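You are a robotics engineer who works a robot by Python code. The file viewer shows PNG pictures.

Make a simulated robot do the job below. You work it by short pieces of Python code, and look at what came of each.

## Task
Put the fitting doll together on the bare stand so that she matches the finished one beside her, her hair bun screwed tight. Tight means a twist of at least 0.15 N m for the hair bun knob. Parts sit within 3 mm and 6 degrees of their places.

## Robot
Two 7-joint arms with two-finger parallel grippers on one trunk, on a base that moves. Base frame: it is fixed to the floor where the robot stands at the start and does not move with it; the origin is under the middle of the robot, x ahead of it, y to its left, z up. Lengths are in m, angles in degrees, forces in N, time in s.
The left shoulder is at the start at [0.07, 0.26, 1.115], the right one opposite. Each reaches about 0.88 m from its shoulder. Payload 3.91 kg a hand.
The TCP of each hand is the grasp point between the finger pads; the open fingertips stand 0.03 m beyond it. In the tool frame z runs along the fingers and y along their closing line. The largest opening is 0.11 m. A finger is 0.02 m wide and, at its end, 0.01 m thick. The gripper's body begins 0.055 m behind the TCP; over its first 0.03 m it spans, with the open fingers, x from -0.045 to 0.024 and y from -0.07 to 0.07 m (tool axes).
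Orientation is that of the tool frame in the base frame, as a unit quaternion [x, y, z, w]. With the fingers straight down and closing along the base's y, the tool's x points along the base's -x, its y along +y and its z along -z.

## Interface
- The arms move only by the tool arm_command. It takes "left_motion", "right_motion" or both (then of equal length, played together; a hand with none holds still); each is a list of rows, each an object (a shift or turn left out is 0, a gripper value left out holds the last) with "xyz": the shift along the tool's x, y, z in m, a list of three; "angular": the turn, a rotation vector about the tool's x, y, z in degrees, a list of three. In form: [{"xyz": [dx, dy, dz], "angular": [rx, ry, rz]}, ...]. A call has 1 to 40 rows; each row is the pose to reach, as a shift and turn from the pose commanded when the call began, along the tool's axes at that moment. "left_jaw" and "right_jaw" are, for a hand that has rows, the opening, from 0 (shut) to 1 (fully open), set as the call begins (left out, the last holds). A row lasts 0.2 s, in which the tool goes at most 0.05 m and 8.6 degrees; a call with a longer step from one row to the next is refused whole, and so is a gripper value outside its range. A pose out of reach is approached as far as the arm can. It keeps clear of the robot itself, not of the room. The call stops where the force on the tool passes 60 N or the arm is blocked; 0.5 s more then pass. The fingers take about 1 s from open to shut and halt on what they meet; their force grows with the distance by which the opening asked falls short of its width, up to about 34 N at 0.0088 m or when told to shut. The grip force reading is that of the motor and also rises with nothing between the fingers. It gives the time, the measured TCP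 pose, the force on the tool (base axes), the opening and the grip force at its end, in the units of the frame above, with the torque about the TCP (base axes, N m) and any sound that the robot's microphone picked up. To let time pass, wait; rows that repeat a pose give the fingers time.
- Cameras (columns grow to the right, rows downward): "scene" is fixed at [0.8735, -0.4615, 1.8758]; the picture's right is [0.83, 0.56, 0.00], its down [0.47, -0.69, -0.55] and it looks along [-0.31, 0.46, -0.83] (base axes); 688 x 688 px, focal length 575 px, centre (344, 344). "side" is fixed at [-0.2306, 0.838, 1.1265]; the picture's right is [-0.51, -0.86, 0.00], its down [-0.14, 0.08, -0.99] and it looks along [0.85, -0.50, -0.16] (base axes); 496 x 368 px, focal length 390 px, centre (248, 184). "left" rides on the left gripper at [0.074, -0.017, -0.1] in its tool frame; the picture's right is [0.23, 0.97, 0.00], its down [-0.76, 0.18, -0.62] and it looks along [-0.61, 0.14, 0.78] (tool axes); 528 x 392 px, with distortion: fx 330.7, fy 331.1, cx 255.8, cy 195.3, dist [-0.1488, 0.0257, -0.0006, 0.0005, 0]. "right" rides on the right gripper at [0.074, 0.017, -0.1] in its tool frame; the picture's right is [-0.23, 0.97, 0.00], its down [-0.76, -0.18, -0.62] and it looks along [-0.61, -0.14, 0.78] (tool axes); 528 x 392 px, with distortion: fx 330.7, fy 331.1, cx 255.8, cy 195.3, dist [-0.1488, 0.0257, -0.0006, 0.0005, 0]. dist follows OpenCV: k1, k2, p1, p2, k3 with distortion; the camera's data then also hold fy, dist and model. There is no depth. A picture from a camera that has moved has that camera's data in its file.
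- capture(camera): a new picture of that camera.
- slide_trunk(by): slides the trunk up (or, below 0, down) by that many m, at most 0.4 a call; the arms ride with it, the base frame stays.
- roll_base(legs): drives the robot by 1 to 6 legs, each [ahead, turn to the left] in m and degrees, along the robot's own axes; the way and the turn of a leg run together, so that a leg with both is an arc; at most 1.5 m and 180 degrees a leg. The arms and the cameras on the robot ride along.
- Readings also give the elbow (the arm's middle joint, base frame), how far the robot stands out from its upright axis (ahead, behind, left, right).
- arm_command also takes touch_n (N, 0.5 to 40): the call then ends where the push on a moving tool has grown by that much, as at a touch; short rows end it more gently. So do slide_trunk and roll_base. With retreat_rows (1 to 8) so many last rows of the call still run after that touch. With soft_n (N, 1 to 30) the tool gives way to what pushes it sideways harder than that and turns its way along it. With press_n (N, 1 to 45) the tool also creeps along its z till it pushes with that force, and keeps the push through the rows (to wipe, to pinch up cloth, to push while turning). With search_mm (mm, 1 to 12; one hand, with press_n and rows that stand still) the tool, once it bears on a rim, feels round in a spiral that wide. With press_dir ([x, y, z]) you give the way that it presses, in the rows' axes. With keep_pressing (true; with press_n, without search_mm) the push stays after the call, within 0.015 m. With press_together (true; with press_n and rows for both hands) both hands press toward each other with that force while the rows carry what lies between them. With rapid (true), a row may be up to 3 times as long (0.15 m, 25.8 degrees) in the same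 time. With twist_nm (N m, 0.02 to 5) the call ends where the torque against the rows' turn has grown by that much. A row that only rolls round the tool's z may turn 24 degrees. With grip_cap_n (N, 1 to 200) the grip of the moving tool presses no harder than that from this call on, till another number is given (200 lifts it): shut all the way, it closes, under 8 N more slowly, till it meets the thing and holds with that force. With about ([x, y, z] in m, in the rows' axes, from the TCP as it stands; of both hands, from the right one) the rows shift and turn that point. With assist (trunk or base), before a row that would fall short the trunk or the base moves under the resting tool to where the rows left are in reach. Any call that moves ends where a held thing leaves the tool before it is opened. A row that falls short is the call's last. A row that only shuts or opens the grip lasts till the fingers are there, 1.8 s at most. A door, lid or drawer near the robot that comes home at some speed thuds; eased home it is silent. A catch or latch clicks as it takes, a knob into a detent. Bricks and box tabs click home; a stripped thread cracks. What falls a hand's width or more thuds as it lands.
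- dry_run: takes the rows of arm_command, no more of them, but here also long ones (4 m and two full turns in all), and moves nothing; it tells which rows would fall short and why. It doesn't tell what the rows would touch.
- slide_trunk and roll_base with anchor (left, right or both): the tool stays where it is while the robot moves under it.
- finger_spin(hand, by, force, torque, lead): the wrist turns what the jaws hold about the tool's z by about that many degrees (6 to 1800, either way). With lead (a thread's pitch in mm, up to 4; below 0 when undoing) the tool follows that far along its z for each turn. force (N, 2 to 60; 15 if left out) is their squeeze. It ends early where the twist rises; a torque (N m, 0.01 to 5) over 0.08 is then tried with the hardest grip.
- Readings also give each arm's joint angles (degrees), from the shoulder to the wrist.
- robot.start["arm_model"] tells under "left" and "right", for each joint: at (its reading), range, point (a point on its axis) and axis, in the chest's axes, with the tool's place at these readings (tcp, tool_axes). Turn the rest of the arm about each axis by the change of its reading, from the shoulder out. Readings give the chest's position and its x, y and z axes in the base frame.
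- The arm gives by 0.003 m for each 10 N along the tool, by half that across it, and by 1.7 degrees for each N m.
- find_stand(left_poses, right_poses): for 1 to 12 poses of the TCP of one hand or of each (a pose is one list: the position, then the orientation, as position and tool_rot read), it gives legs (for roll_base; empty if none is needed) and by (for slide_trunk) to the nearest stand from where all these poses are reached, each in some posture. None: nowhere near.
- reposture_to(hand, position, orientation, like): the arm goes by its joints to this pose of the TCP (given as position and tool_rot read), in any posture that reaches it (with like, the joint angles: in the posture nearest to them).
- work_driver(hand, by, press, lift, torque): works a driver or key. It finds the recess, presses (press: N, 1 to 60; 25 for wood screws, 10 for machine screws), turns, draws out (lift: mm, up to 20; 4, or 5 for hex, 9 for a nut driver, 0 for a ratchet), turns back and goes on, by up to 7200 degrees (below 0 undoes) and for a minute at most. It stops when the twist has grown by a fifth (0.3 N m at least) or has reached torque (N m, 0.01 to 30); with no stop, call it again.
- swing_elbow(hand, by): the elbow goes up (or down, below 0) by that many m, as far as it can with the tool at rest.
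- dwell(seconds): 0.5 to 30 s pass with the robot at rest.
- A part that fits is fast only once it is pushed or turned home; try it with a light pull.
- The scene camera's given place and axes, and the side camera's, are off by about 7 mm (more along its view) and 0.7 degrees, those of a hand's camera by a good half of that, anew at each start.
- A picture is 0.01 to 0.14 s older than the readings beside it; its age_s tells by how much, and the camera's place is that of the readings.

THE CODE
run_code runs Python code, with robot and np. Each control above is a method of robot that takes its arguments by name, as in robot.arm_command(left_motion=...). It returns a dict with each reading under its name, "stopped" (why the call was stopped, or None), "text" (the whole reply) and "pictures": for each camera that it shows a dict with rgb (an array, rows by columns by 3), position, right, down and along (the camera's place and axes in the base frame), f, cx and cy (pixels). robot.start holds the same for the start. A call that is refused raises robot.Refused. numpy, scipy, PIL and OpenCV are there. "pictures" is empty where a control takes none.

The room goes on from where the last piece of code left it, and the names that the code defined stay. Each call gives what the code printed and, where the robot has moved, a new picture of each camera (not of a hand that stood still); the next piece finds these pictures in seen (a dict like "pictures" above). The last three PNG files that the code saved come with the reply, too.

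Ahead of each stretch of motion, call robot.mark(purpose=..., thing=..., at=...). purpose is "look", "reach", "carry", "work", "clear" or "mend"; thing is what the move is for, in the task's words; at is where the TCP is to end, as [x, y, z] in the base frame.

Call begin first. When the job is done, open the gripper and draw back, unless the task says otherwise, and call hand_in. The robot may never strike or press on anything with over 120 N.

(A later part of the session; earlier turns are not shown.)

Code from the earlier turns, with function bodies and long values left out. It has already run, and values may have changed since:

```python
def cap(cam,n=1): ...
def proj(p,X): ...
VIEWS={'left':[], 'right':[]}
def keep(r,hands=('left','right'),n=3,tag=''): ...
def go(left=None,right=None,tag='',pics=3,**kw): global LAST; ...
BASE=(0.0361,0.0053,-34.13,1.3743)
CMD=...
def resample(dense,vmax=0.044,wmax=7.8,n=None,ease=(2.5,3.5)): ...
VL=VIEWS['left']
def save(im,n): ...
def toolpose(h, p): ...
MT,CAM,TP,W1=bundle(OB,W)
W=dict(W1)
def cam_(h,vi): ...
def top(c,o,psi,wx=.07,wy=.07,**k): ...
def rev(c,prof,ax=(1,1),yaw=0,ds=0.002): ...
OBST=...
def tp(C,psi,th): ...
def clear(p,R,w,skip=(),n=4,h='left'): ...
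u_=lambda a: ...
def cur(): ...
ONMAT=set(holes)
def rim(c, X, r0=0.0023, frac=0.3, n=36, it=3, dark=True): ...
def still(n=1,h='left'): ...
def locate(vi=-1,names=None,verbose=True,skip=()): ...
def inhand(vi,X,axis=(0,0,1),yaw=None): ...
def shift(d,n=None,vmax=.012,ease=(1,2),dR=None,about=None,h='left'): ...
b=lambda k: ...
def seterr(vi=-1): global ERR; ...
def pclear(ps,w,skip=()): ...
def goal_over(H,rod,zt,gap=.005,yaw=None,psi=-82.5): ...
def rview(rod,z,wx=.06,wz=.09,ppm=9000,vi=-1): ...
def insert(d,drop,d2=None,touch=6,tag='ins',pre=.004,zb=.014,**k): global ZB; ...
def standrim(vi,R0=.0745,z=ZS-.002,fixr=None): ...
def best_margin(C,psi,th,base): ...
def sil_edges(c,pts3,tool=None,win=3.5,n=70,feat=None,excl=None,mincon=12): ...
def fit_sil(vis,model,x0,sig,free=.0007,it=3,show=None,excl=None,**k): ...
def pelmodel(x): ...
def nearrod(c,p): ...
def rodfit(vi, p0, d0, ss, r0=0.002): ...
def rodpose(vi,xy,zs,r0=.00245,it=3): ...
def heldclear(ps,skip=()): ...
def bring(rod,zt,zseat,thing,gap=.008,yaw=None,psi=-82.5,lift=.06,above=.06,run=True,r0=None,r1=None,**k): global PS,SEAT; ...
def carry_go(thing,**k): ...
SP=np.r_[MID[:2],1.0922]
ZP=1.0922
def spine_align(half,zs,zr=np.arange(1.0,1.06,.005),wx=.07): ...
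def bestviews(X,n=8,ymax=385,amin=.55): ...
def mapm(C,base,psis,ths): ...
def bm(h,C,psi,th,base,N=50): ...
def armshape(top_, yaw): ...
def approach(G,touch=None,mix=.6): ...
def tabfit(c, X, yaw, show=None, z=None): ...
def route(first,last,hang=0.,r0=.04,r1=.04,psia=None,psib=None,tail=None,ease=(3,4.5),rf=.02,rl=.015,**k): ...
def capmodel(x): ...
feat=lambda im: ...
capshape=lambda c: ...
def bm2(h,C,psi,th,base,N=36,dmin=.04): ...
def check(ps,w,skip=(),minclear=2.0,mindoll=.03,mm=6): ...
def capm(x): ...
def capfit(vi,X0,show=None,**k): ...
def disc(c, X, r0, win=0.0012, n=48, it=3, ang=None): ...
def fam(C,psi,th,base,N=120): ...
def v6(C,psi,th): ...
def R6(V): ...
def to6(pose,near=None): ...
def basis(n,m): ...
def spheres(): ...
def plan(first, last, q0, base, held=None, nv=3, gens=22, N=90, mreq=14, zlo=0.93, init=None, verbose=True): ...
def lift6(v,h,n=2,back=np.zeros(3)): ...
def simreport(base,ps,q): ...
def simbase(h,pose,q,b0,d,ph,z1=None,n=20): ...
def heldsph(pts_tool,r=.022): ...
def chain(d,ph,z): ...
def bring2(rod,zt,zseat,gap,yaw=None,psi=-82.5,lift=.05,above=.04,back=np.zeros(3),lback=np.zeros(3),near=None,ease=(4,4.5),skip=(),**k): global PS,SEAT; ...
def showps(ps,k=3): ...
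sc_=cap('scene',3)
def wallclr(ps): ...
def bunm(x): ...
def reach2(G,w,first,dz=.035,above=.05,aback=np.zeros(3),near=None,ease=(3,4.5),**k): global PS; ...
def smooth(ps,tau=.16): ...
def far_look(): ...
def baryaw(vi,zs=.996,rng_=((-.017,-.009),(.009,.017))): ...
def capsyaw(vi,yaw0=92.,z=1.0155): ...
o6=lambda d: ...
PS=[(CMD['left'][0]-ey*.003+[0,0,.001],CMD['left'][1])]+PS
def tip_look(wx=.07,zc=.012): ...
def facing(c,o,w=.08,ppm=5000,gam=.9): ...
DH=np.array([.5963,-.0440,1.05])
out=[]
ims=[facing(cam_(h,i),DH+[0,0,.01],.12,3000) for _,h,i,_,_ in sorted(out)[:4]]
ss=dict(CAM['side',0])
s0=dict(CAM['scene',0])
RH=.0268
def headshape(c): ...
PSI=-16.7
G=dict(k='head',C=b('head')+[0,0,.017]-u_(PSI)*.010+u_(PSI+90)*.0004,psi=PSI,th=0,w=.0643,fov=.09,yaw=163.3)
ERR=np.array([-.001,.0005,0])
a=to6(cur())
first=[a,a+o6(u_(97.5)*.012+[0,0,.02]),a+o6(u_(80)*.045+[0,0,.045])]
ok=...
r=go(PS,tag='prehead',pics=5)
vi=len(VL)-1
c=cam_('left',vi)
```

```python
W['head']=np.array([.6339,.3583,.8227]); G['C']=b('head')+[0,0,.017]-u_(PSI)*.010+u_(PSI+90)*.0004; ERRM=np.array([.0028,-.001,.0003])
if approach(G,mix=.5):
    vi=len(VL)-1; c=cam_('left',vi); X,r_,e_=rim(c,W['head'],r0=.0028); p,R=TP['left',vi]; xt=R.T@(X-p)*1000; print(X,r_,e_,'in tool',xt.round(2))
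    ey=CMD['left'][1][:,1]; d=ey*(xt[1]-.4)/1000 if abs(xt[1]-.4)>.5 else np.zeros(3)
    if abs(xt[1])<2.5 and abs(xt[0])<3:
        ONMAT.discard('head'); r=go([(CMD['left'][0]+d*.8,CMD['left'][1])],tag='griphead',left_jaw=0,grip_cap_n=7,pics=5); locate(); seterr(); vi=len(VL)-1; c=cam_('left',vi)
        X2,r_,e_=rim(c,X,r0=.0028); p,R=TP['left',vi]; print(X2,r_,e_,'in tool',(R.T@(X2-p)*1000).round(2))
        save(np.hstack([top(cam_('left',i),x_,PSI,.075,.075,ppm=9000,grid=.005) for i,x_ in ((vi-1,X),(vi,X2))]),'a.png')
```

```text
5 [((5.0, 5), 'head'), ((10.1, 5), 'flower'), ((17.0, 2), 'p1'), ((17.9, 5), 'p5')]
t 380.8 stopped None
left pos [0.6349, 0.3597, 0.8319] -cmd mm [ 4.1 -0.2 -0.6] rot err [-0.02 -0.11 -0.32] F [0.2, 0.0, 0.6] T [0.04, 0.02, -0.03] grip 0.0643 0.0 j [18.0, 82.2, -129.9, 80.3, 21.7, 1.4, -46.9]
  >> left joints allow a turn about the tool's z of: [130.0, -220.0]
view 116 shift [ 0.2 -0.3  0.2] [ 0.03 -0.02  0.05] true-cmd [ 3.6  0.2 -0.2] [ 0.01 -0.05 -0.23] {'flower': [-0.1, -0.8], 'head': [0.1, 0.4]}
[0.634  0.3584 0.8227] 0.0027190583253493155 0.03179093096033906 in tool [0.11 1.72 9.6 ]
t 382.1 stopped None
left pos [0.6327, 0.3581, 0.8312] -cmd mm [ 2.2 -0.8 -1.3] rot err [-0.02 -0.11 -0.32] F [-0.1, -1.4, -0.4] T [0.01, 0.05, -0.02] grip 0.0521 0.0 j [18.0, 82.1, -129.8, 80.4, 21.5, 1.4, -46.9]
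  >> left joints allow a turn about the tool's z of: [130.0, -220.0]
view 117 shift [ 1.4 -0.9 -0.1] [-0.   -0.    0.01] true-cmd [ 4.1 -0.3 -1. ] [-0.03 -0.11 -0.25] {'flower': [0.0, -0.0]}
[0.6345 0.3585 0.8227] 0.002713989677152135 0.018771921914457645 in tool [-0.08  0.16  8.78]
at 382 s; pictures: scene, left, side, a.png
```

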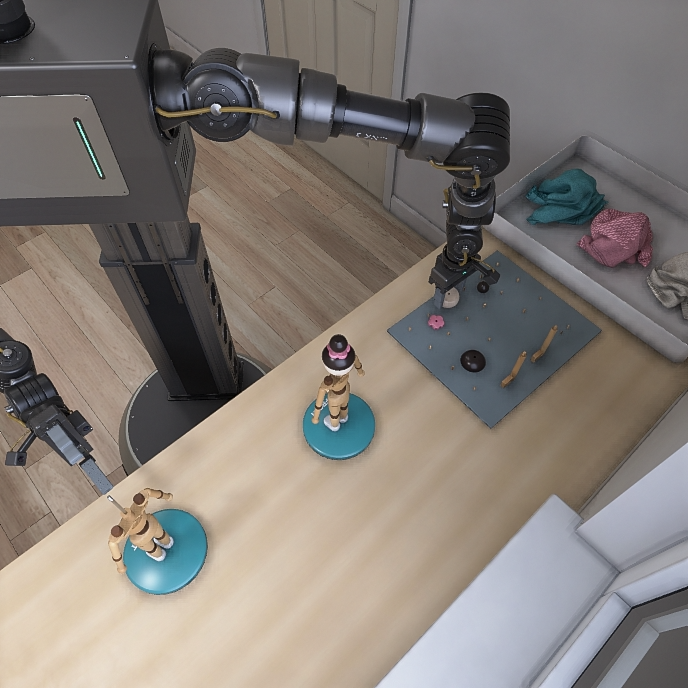

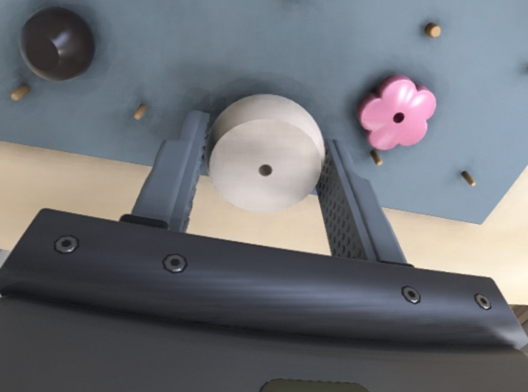

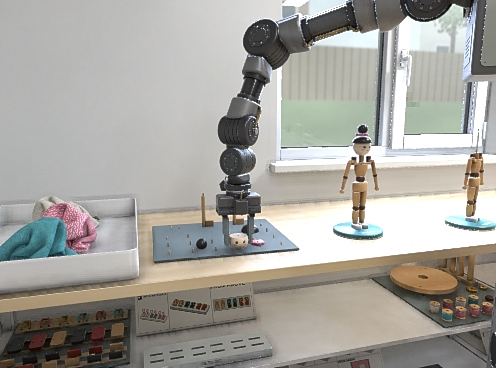

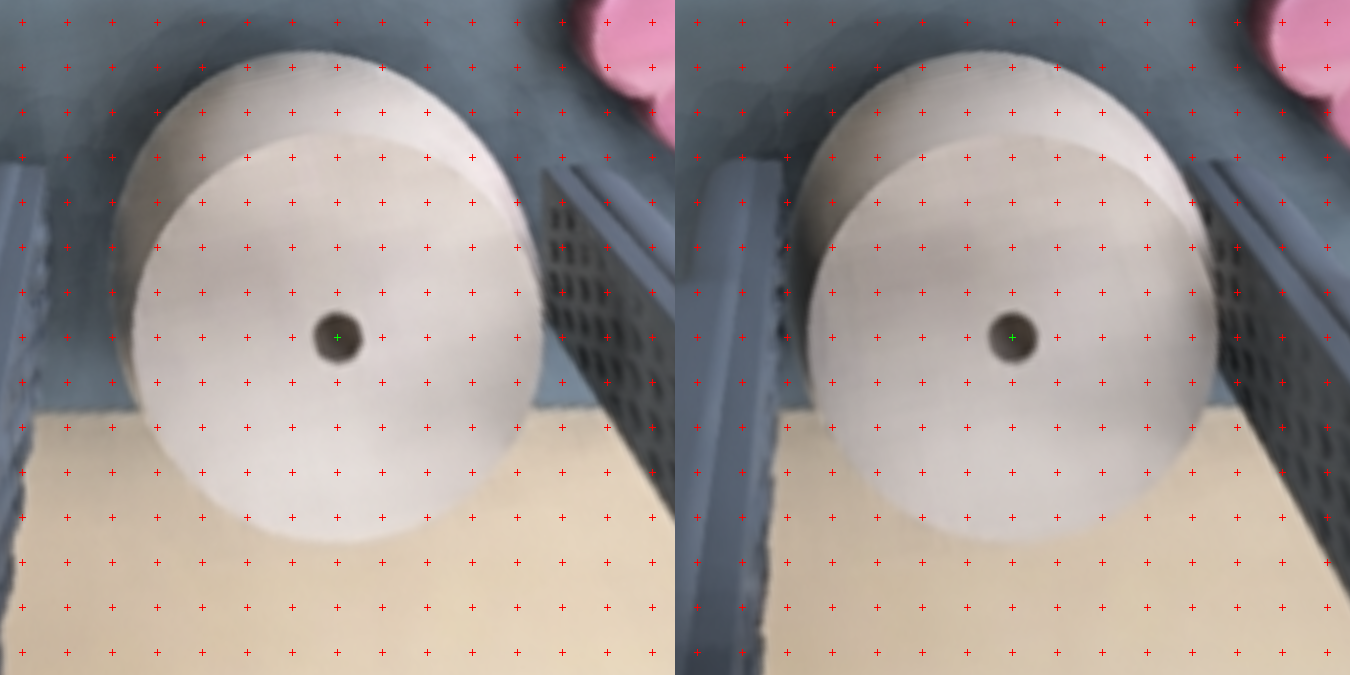

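```python
r=go(still(),tag='griphead2',left_jaw=0,grip_cap_n=18,pics=5); locate(); seterr(); vi=len(VL)-1; c=cam_('left',vi)
X2,r_,e_=rim(c,X2,r0=.0028); p,R=TP['left',vi]; print(X2,r_,e_,'in tool',(R.T@(X2-p)*1000).round(2))
H=inhand(vi,X2,yaw=163.3); H.update(len=.0372,k='head',w=r['left_grip_width']); OBST.pop('head'); H['pts']=(headshape(X2-[0,0,.0372])-p)@R
save(np.hstack([top(cam_('left',i),X2,PSI,.075,.075,ppm=9000,grid=.005) for i in (vi-1,vi)]),'a.png')
ERRS=np.array([-.0012,0.,0.])
ok=bring2(SP,ZP,1.018,.007,yaw=187.5,lift=.045,above=.03,gens=34,lean=.005,mreq=13,zlo=.95,init=np.array([[.69,.25,.93,-15,3,-8],[.76,0.0,.93,-8,-10,-42],[.68,-.30,1.03,0,-15,-25]],float)); showps(PS)
pc=pclear(smooth(PS),H['w']); hc=heldclear(smooth(PS)); print(ok,wallclr(PS),pc,hc[:3])
```

```text
t 382.5 stopped None
left pos [0.6332, 0.3582, 0.8311] -cmd mm [ 2.7 -0.7 -1.4] rot err [-0.02 -0.11 -0.32] F [-0.3, -1.0, 0.1] T [0.03, 0.05, -0.01] grip 0.051 15.8 j [18.0, 82.1, -129.8, 80.4, 21.5, 1.4, -46.9]
  >> left joints allow a turn about the tool's z of: [130.0, -220.0]
view 118 shift [ 1.2 -0.9 -0. ] [-0.   -0.    0.01] true-cmd [ 4.4 -0.1 -1.1] [-0.03 -0.14 -0.24] {'flower': [0.0, -0.0]}
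[0.6348 0.3587 0.8227] 0.0027210843916226075 0.034505603162583456 in tool [-0.11  0.09  8.72]
seat [(18.9, 'S_capF', 5), (18.9, 'S_capN', 2), (22.9, 'S_chest', 5), (23.5, 'S_pelvis', 5)] [(18.9, 'S_capF', 5), (18.9, 'S_capN', 2)]
vias [[0.68, 0.26, 0.93, -4.14, -1.83, -20.18], [0.74, 0.08, 0.9, 3.95, -22.93, -54.18], [0.67, -0.29, 0.98, 11.54, -25.99, -10.76]] cost 1.36 pen 0.0
32 rows, margins [17, 18, 19, 22, 26, 28, 28, 26, 24, 27, 25, 23, 22, 23, 24, 24, 25, 26, 27, 28, 29, 29, 25, 22, 18, 15, 14, 15, 15, 17, 18, 20] doll 0.108 err 0.0 end [  97.    7. -117.   88.  -64.    8.   52.]
held [(9.6, 'S_pelvis'), (28.8, 'flower'), (36.5, 'p5'), (37.7, 'p1'), (46.5, 'pA_toe'), (1000000000.0, 'S_armF')]
29 rows; margin 13.0 err 0.0 doll: arm 0.108 hand 77.1 end [ 105.    9. -113.   92.  -69.   15.   53.] [((19.7, 5), 'flower'), ((26.6, 2), 'p1'), ((27.7, 5), 'p5'), ((32.4, 2), 'S_pelvis')] every row is in reach
[[0.621, 0.362, 0.811, -16.7, 0.0], [0.647, 0.32, 0.883, -11.397, 8.558], [0.695, 0.217, 0.921, -2.518, 29.182], [0.72, 0.1, 0.915, 2.453, 47.674], [0.716, -0.027, 0.929, 5.984, 46.65], [0.695, -0.148, 0.954, 8.564, 36.953], [0.655, -0.259, 0.994, 10.045, 27.02], [0.586, -0.344, 1.05, 9.754, 16.631], [0.5, -0.404, 1.115, 8.029, 4.959], [0.462, -0.429, 1.12, 7.256, 0.139]] max lean 49.0
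True (np.float64(0.121), np.float64(0.114), 'elbow top', np.float64(1.56)) [((13.6, 5), 'flower'), ((22.8, 2), 'p1'), ((24.5, 5), 'p5'), ((32.6, 2), 'S_pelvis')] [(np.float64(9.9), 'S_pelvis'), (np.float64(25.1), 'flower'), (np.float64(33.7), 'p5')]
at 383 s; pictures: scene, side, a.png
```

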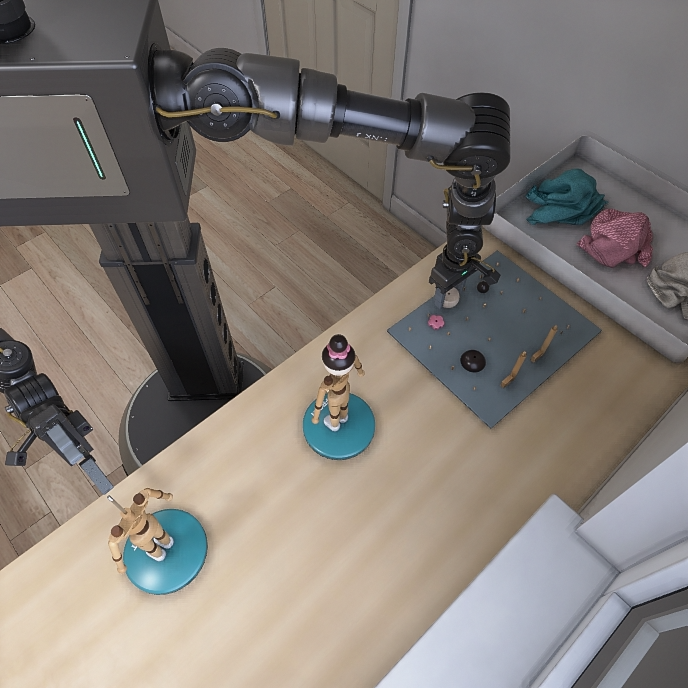

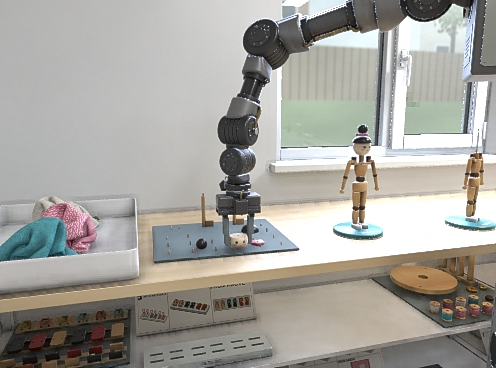

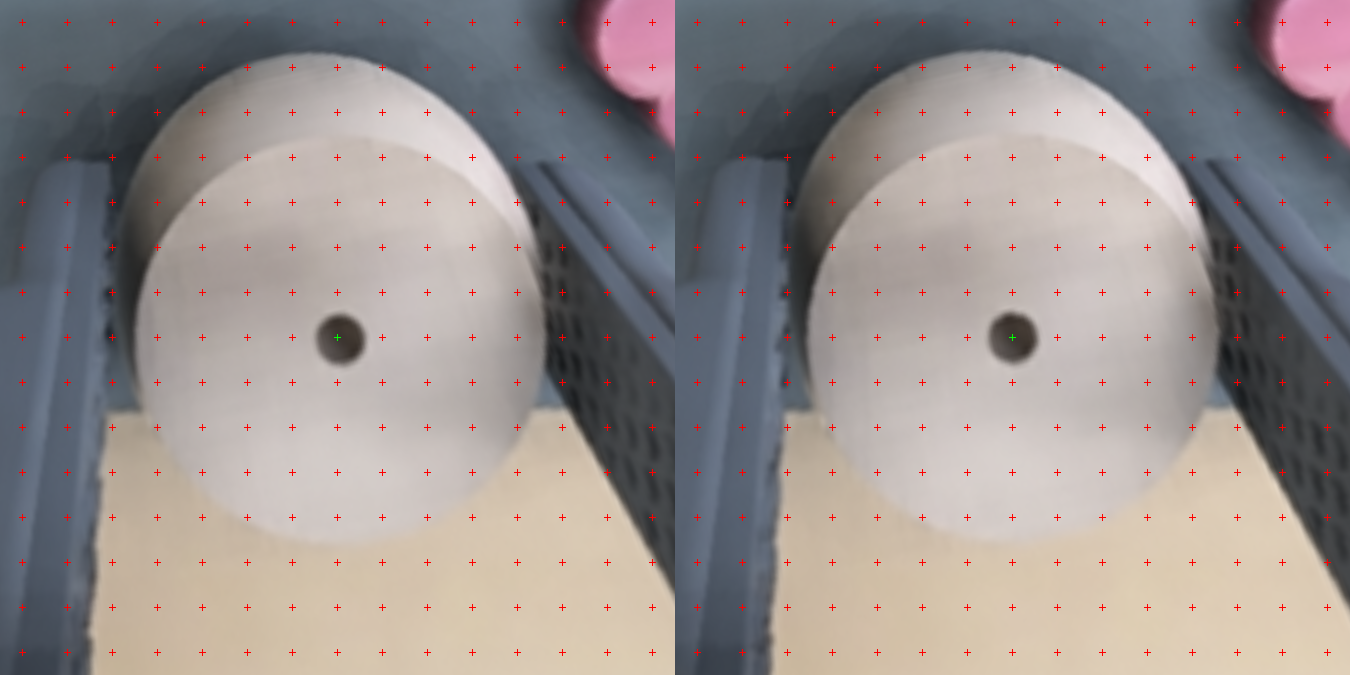

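```python
import inspect
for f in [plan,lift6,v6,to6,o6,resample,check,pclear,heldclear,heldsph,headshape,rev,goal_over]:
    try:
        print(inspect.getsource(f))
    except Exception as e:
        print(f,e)
print(list(OBST.keys())); print(W); print(ERR,ERRM,ERRS); print(len(PS)); showps(PS,2)
```

```text
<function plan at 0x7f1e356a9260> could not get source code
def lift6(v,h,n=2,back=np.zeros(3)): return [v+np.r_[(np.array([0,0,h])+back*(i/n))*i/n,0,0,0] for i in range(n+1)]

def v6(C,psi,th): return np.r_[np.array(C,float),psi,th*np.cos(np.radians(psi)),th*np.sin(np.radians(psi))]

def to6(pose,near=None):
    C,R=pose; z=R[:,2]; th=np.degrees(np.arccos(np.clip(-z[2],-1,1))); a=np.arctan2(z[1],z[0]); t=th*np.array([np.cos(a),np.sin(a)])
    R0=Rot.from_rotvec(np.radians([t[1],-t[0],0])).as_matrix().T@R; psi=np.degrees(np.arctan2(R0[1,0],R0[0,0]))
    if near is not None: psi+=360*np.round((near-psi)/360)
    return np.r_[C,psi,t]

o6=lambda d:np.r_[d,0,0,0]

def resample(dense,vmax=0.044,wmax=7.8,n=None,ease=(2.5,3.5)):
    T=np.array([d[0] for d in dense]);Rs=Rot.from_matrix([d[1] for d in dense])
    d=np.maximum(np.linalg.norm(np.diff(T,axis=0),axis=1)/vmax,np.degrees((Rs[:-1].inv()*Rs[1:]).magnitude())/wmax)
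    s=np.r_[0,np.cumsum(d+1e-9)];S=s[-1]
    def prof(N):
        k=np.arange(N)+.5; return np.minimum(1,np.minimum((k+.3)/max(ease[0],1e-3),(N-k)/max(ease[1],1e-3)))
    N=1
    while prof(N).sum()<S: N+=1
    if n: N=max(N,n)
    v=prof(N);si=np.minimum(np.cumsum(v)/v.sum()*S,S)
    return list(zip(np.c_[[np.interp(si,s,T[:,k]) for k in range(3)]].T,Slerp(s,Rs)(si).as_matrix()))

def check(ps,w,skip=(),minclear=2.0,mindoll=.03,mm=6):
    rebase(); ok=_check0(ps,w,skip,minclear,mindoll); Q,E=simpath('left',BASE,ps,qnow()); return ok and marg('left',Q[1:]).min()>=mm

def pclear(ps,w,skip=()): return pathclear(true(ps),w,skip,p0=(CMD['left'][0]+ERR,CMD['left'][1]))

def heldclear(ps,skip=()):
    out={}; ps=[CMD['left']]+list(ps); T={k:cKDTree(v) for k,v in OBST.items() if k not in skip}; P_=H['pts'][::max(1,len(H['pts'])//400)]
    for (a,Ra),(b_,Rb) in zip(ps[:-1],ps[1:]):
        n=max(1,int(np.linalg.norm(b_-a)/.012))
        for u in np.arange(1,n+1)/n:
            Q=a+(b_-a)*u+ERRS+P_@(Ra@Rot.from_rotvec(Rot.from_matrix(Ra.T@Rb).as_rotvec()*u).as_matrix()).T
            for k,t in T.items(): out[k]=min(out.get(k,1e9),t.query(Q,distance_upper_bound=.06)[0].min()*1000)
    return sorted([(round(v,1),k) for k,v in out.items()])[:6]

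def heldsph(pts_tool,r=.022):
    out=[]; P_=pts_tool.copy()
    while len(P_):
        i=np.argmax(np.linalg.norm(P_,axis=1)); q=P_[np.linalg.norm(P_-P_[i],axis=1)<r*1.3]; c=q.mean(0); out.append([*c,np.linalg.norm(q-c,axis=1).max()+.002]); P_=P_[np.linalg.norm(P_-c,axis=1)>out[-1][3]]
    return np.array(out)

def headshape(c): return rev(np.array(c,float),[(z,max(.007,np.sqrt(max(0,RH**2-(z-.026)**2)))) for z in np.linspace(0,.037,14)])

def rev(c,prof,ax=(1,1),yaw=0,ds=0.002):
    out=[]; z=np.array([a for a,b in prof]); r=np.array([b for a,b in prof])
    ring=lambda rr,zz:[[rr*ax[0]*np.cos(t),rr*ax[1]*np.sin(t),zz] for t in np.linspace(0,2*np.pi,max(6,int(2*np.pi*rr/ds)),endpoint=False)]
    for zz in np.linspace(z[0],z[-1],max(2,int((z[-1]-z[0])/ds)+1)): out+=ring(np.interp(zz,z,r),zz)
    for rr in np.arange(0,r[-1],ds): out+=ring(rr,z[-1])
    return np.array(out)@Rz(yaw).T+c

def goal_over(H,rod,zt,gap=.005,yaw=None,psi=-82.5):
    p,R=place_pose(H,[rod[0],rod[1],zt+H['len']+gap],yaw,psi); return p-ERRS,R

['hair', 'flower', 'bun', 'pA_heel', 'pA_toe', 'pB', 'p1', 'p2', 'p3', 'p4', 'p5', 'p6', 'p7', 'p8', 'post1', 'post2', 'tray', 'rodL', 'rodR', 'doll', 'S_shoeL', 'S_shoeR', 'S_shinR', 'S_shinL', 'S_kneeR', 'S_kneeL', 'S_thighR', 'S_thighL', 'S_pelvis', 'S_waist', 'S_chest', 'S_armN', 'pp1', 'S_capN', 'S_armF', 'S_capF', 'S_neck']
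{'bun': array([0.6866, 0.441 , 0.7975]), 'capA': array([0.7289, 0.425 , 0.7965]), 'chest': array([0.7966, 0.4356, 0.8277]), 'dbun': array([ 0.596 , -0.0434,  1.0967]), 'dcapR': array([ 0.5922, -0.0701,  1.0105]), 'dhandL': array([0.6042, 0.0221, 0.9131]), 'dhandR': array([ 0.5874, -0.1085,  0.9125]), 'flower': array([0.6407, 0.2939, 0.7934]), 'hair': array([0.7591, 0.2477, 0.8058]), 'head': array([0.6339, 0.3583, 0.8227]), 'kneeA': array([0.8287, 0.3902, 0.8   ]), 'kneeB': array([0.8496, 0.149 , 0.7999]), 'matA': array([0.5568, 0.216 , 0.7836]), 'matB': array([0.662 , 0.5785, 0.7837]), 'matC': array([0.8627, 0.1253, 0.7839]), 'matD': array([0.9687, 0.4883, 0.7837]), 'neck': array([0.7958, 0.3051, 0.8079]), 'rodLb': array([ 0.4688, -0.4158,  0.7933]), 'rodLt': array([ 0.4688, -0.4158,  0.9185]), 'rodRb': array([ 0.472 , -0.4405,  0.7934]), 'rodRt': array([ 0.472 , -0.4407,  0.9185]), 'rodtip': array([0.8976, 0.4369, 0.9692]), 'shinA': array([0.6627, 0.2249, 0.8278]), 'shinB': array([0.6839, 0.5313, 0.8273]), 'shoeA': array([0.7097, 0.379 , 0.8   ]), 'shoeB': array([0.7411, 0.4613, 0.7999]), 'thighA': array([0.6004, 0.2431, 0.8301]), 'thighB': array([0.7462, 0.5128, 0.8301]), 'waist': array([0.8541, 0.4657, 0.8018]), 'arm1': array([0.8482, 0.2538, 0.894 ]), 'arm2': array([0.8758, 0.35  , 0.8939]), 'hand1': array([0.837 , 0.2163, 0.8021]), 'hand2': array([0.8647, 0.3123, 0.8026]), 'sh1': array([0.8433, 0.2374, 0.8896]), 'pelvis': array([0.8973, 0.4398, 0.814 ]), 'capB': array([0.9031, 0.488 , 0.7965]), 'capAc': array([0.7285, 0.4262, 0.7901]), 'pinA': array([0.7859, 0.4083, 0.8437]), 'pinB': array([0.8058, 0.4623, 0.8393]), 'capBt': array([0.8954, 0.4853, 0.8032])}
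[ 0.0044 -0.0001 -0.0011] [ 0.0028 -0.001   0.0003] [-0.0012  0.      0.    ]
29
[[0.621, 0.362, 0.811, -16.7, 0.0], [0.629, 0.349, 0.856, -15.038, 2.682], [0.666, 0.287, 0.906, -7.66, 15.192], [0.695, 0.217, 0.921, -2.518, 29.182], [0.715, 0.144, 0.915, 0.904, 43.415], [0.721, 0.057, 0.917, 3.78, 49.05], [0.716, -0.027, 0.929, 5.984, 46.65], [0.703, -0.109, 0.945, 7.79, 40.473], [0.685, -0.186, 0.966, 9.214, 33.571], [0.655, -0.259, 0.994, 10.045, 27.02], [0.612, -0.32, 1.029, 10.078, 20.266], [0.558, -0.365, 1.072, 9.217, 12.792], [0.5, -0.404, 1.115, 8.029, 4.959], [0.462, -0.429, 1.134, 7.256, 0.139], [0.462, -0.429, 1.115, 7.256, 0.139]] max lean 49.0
at 383 s; pictures: none, as the robot has not moved
```

```python
print(PS[-1][0],CMD['left'][0])
ok=carry_go('head'); tip_look(wx=.08,zc=.02)
```

```text
[ 0.4717 -0.4281  1.1451] [0.6305 0.3589 0.8325]
t 388.8 stopped None
left pos [0.4697, -0.4281, 1.1448] -cmd mm [-2.  -0.  -0.3] rot err [ 0.09  0.03 -0.15] F [-0.6, -0.2, -1.5] T [-0.01, 0.0, -0.01] grip 0.0509 15.6 j [104.1, 9.1, -111.6, 91.4, -70.5, 13.4, 53.1]
  >> left joints allow a turn about the tool's z of: [240.0, -120.0]
bottom-tip by readings (side, back, up) [ 0.8 -0.4  6.4] axis [ 0.0005 -0.0002  1.    ]
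stand (array([0.73, 0.76]), np.float64(74.68), 33, np.float64(0.08))
at 389 s; pictures: scene, left, side, b.png, a.png
```

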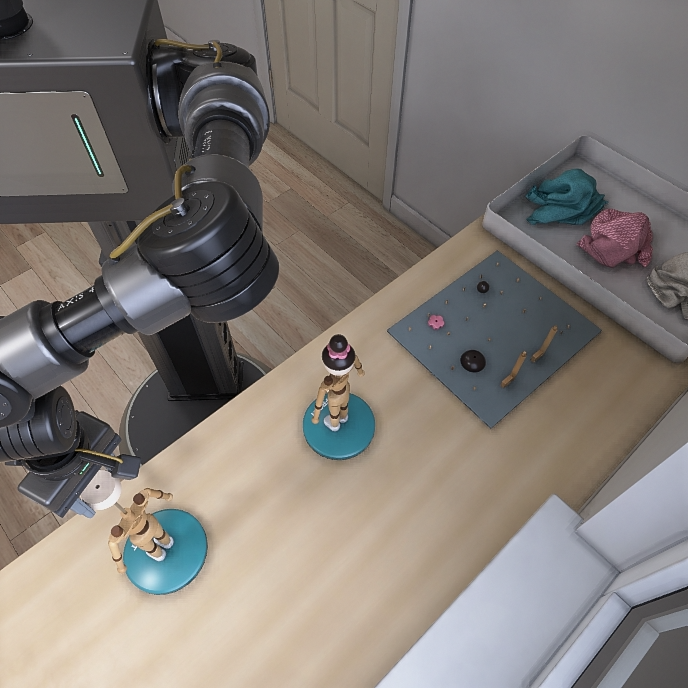

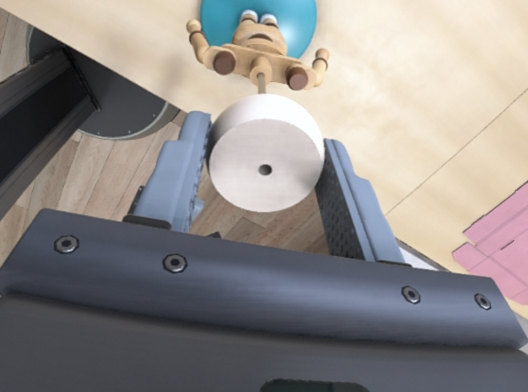

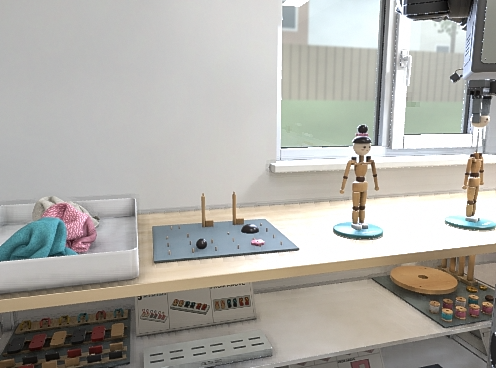

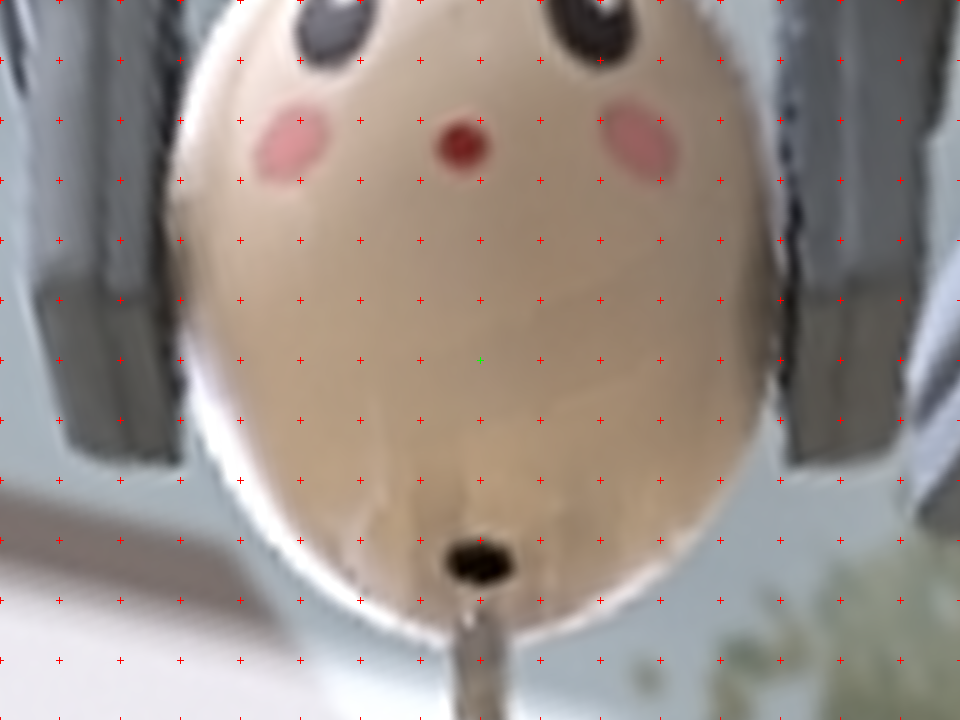

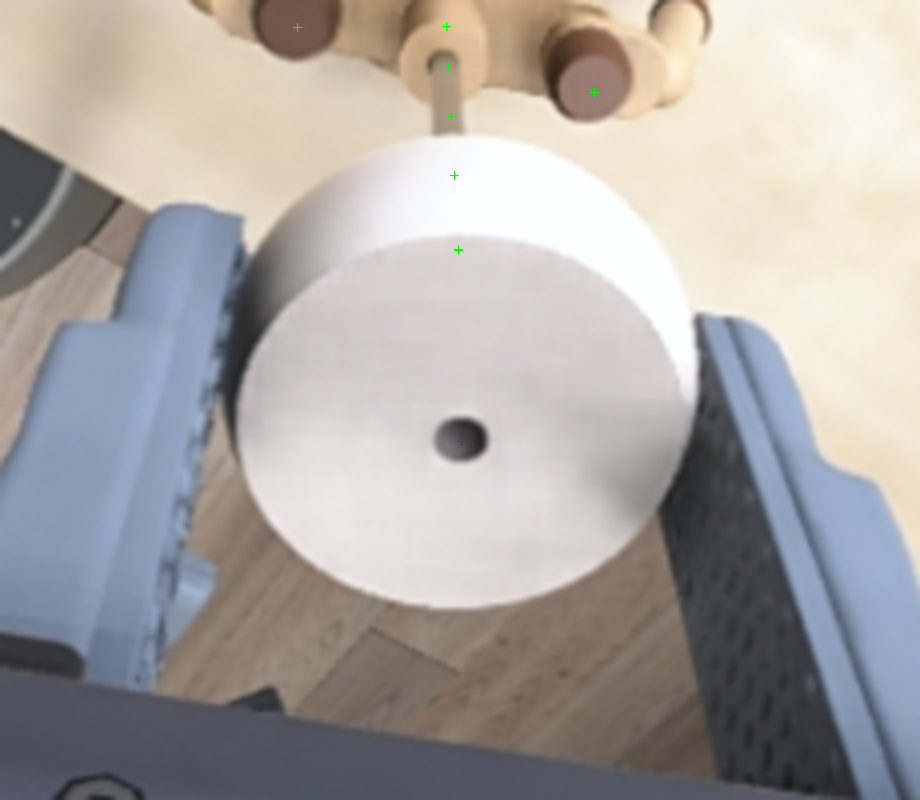

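```python
vi=len(VL)-1; c=cam_('left',vi); p,R=toolpose('left',VL[-1]); Xt=p+R@H['top']; print(Xt,proj(c,Xt))
X,r_,e_=rim(c,Xt,r0=.00275); print('bore',(X-Xt)*1000,r_,e_)
X2,r2,e2,n2=disc(c,Xt,.0228); print('top disc',(X2-Xt)*1000,r2,e2,n2)
print([ (i,v['tag']) for i,v in enumerate(VIEWS['right'])][-8:])
a=rview(SP,ZP,.03,.04,16000,vi=-1); b=rview(SP,ZP,.03,.04,16000,vi=-2); 
save(np.hstack([a,b]),'b.png')
capsyaw(vi,97.4)
save(rview(SP,ZP+.03,.07,.06,12000),'a.png')
```

```text
[ 0.4699 -0.4275  1.1358] [[264.7597 169.8919]]
bore [0.173  0.0595 0.    ] 0.0026929843475157395 0.022995655302964498
top disc [0.0964 0.1225 0.    ] 0.0227125664914971 0.042017916756739195 47
[(66, 'pushchest'), (67, 'away'), (68, 'over'), (69, 'alignN'), (70, 'ins'), (71, 'neck on'), (72, 'away'), (73, 'over')]
   [ 0.4667 -0.4007  1.0155] 6.13 0.046 34
   [ 0.4741 -0.455   1.0155] 6.06 0.065 35
view 119 heading 97.79 span 54.8 mid [-0.   0.4]
at 389 s; pictures: b.png, a.png
```

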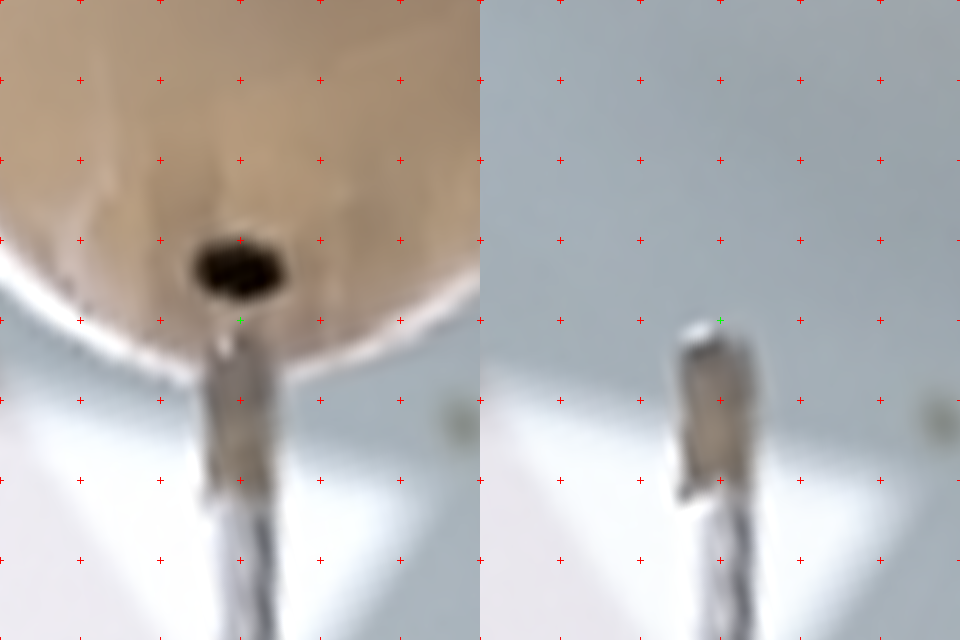

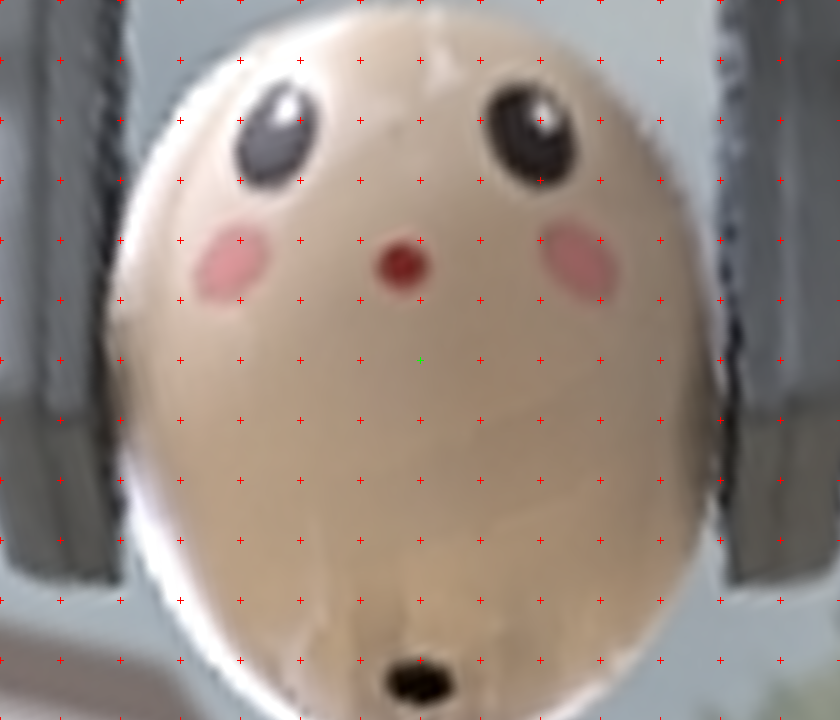

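```python
ims=[rview(SP,ZP+.005,.03,.05,10000,vi=i) for i in (68,69,72,73)]
save(np.hstack(ims),'b.png')
for i,v in enumerate(VL[-9:]): print(len(VL)-9+i,v['tag'],v['tcp'],v['grip'],v['cmd'][0])
for i in (5,60,66,68,72,73): print(i,VIEWS['right'][i]['tag'],VIEWS['right'][i]['tcp'],VIEWS['right'][i]['q'])
save(VIEWS['right'][73]['rgb'],'a.png')
```

```text
111 over [ 0.4687 -0.4242  1.1406] 0.0144 [ 0.4704 -0.4225  1.1404]
112 alignN [ 0.471  -0.422   1.1362] 0.0144 [ 0.4713 -0.4223  1.1364]
113 ins [ 0.4691 -0.4221  1.0375] 0.0144 [ 0.4713 -0.4225  1.0372]
114 open [ 0.4701 -0.4217  1.0371] 0.0643 [ 0.4713 -0.4225  1.0372]
115 prehead [0.6354 0.3576 0.8666] 0.0643 [0.6313 0.3591 0.867 ]
116 athead [0.6349 0.3597 0.8319] 0.0643 [0.6308 0.3599 0.8325]
117 griphead [0.6327 0.3581 0.8312] 0.0521 [0.6305 0.3589 0.8325]
118 griphead2 [0.6332 0.3582 0.8311] 0.051 [0.6305 0.3589 0.8325]
119 over [ 0.4697 -0.4281  1.1448] 0.0509 [ 0.4717 -0.4281  1.1451]
5 hover0 [ 0.3289 -0.4059  0.9621] [ 0.423 -0.52   0.575 -0.47 ]
60 away [ 0.3291 -0.4054  0.9641] [ 0.421 -0.518  0.575 -0.472]
66 pushchest [ 0.3289 -0.4047  0.9641] [ 0.421 -0.519  0.576 -0.472]
68 over [ 0.3287 -0.4048  0.9642] [ 0.421 -0.519  0.576 -0.472]
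72 away [ 0.329  -0.4045  0.9642] [ 0.421 -0.519  0.576 -0.472]
73 over [ 0.3286 -0.4048  0.9642] [ 0.421 -0.519  0.576 -0.472]
at 389 s; pictures: b.png, a.png
```

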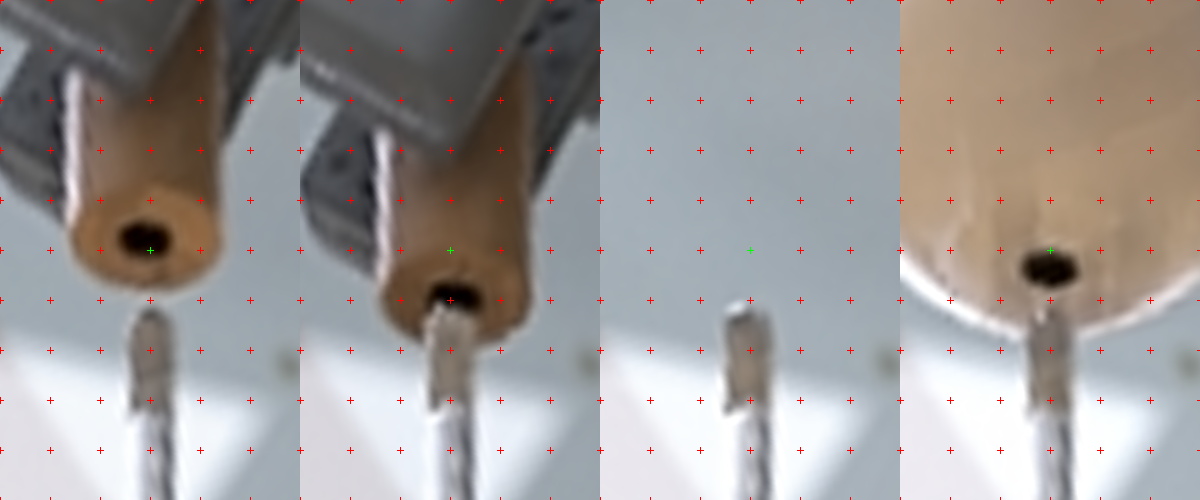

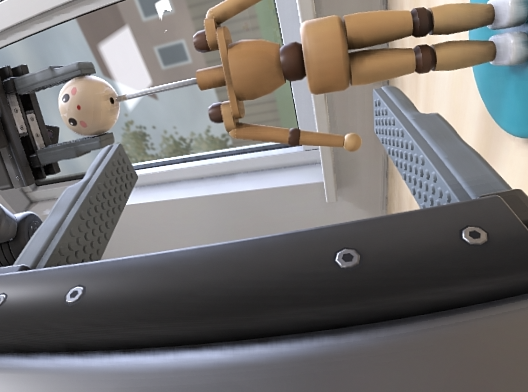

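```python
r=go(shift(np.array([0.0,-0.0004,-0.0035]),n=2),tag='alignH',pics=3); keep(r,['right'],3,'alignH'); tip_look(wx=.04,zc=.005); capsyaw(len(VL)-1,97.4)
save(np.hstack([rview(SP,ZP+.005,.03,.04,14000,vi=i) for i in (69,-1)]),'b.png')
```

```text
t 389.9 stopped None
left pos [0.4702, -0.4286, 1.1415] -cmd mm [-1.5 -0.1 -0.1] rot err [-0.02  0.02 -0.15] F [-0.4, -1.1, -0.8] T [-0.02, 0.02, 0.01] grip 0.0509 15.9 j [103.7, 9.1, -111.7, 91.3, -70.4, 13.1, 53.0]
  >> left joints allow a turn about the tool's z of: [240.0, -120.0]
bottom-tip by readings (side, back, up) [ 0.4 -0.7  3.4] axis [ 0.0022 -0.0015  1.    ]
stand (array([-1.11,  1.33]), np.float64(74.72), 29, np.float64(0.1))
   [ 0.4645 -0.4009  1.0155] 6.1 0.078 33
   [ 0.4729 -0.4547  1.0155] 6.08 0.097 36
view 120 heading 98.88 span 54.4 mid [-1.7  0.4]
at 390 s; pictures: scene, left, side, a.png, b.png
```

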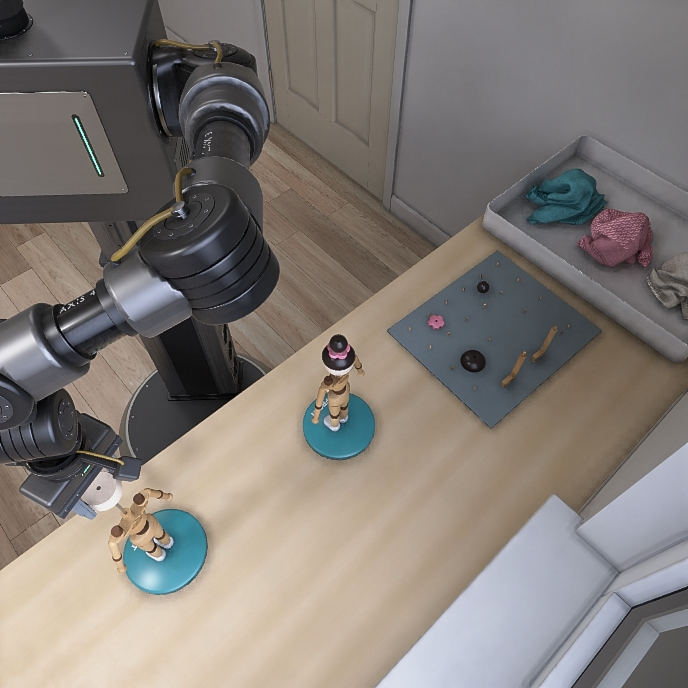

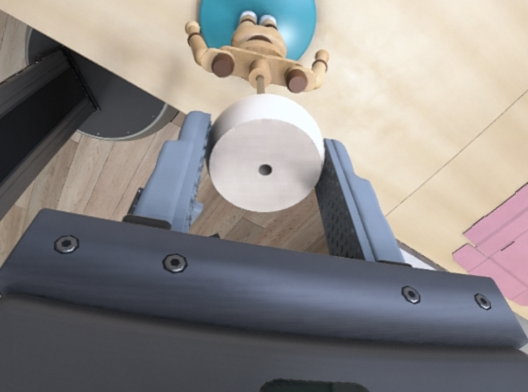

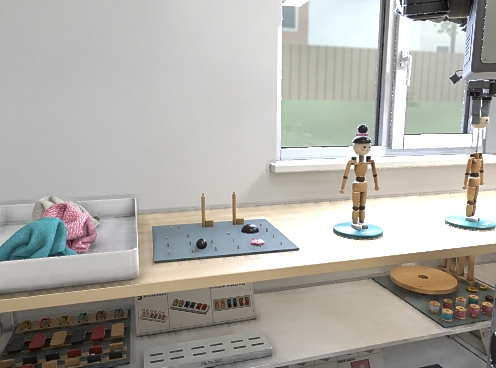

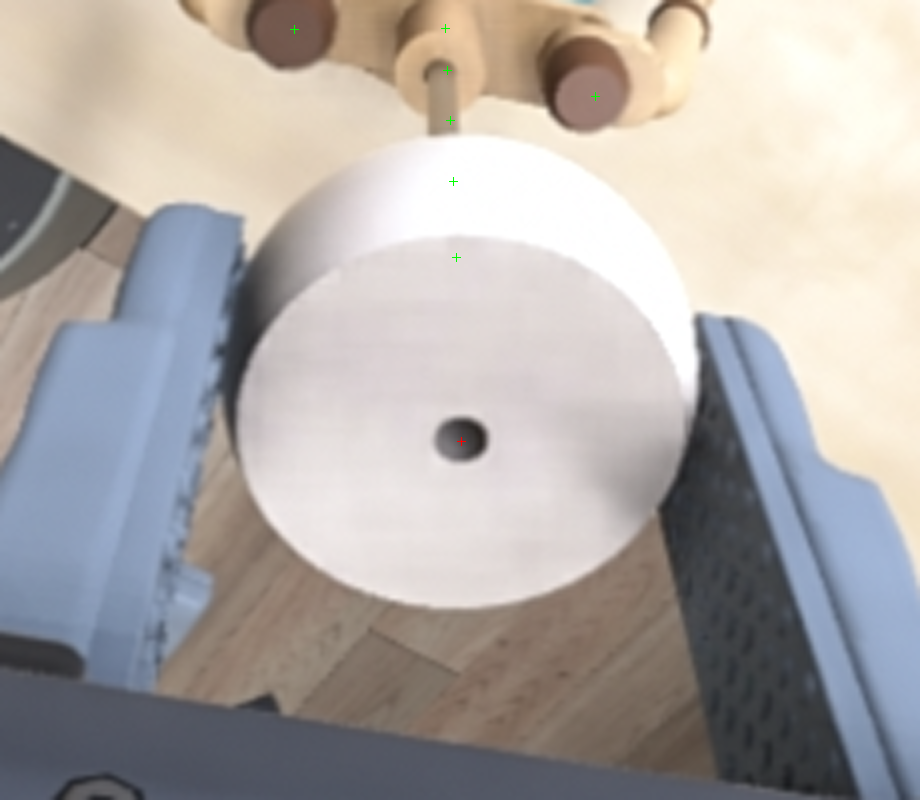

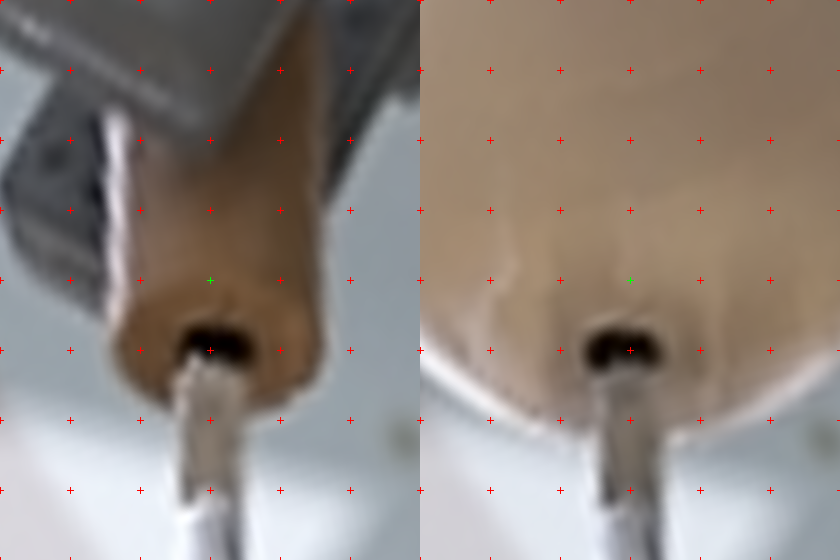

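```python
r=insert([-0.0005,0.0002],0.0772,touch=4,tag='ins')
save(rview(SP,1.03,.09,.08,10000),'b.png')
```

```text
t 394.3 stopped stopped in row 19 (left hand): the force on the tool changed by as much as was asked; the commanded pose now lies on the row's line, as far along as the tool got
left pos [0.4696, -0.4289, 1.0638] -cmd mm [0. 0. 0.] rot err [ 0.09  0.03 -0.15] F [-0.1, -0.7, 0.4] T [-0.01, 0.01, 0.0] grip 0.0509 15.6 j [96.6, 7.8, -116.1, 88.0, -65.1, 7.3, 51.5]
  >> left joints allow a turn about the tool's z of: [230.0, -120.0] | stopped in row 19 (left hand): the force on the tool changed by as much as was asked; the commanded pose now lies on the row's line, as far along as the tool got
top [ 0.4701 -0.4278  1.0547] bottom z 1.0175 axis [ 0.0006 -0.0008  1.    ]
yaw 187.42682154006806
at 394 s; pictures: scene, left, side, b.png
```

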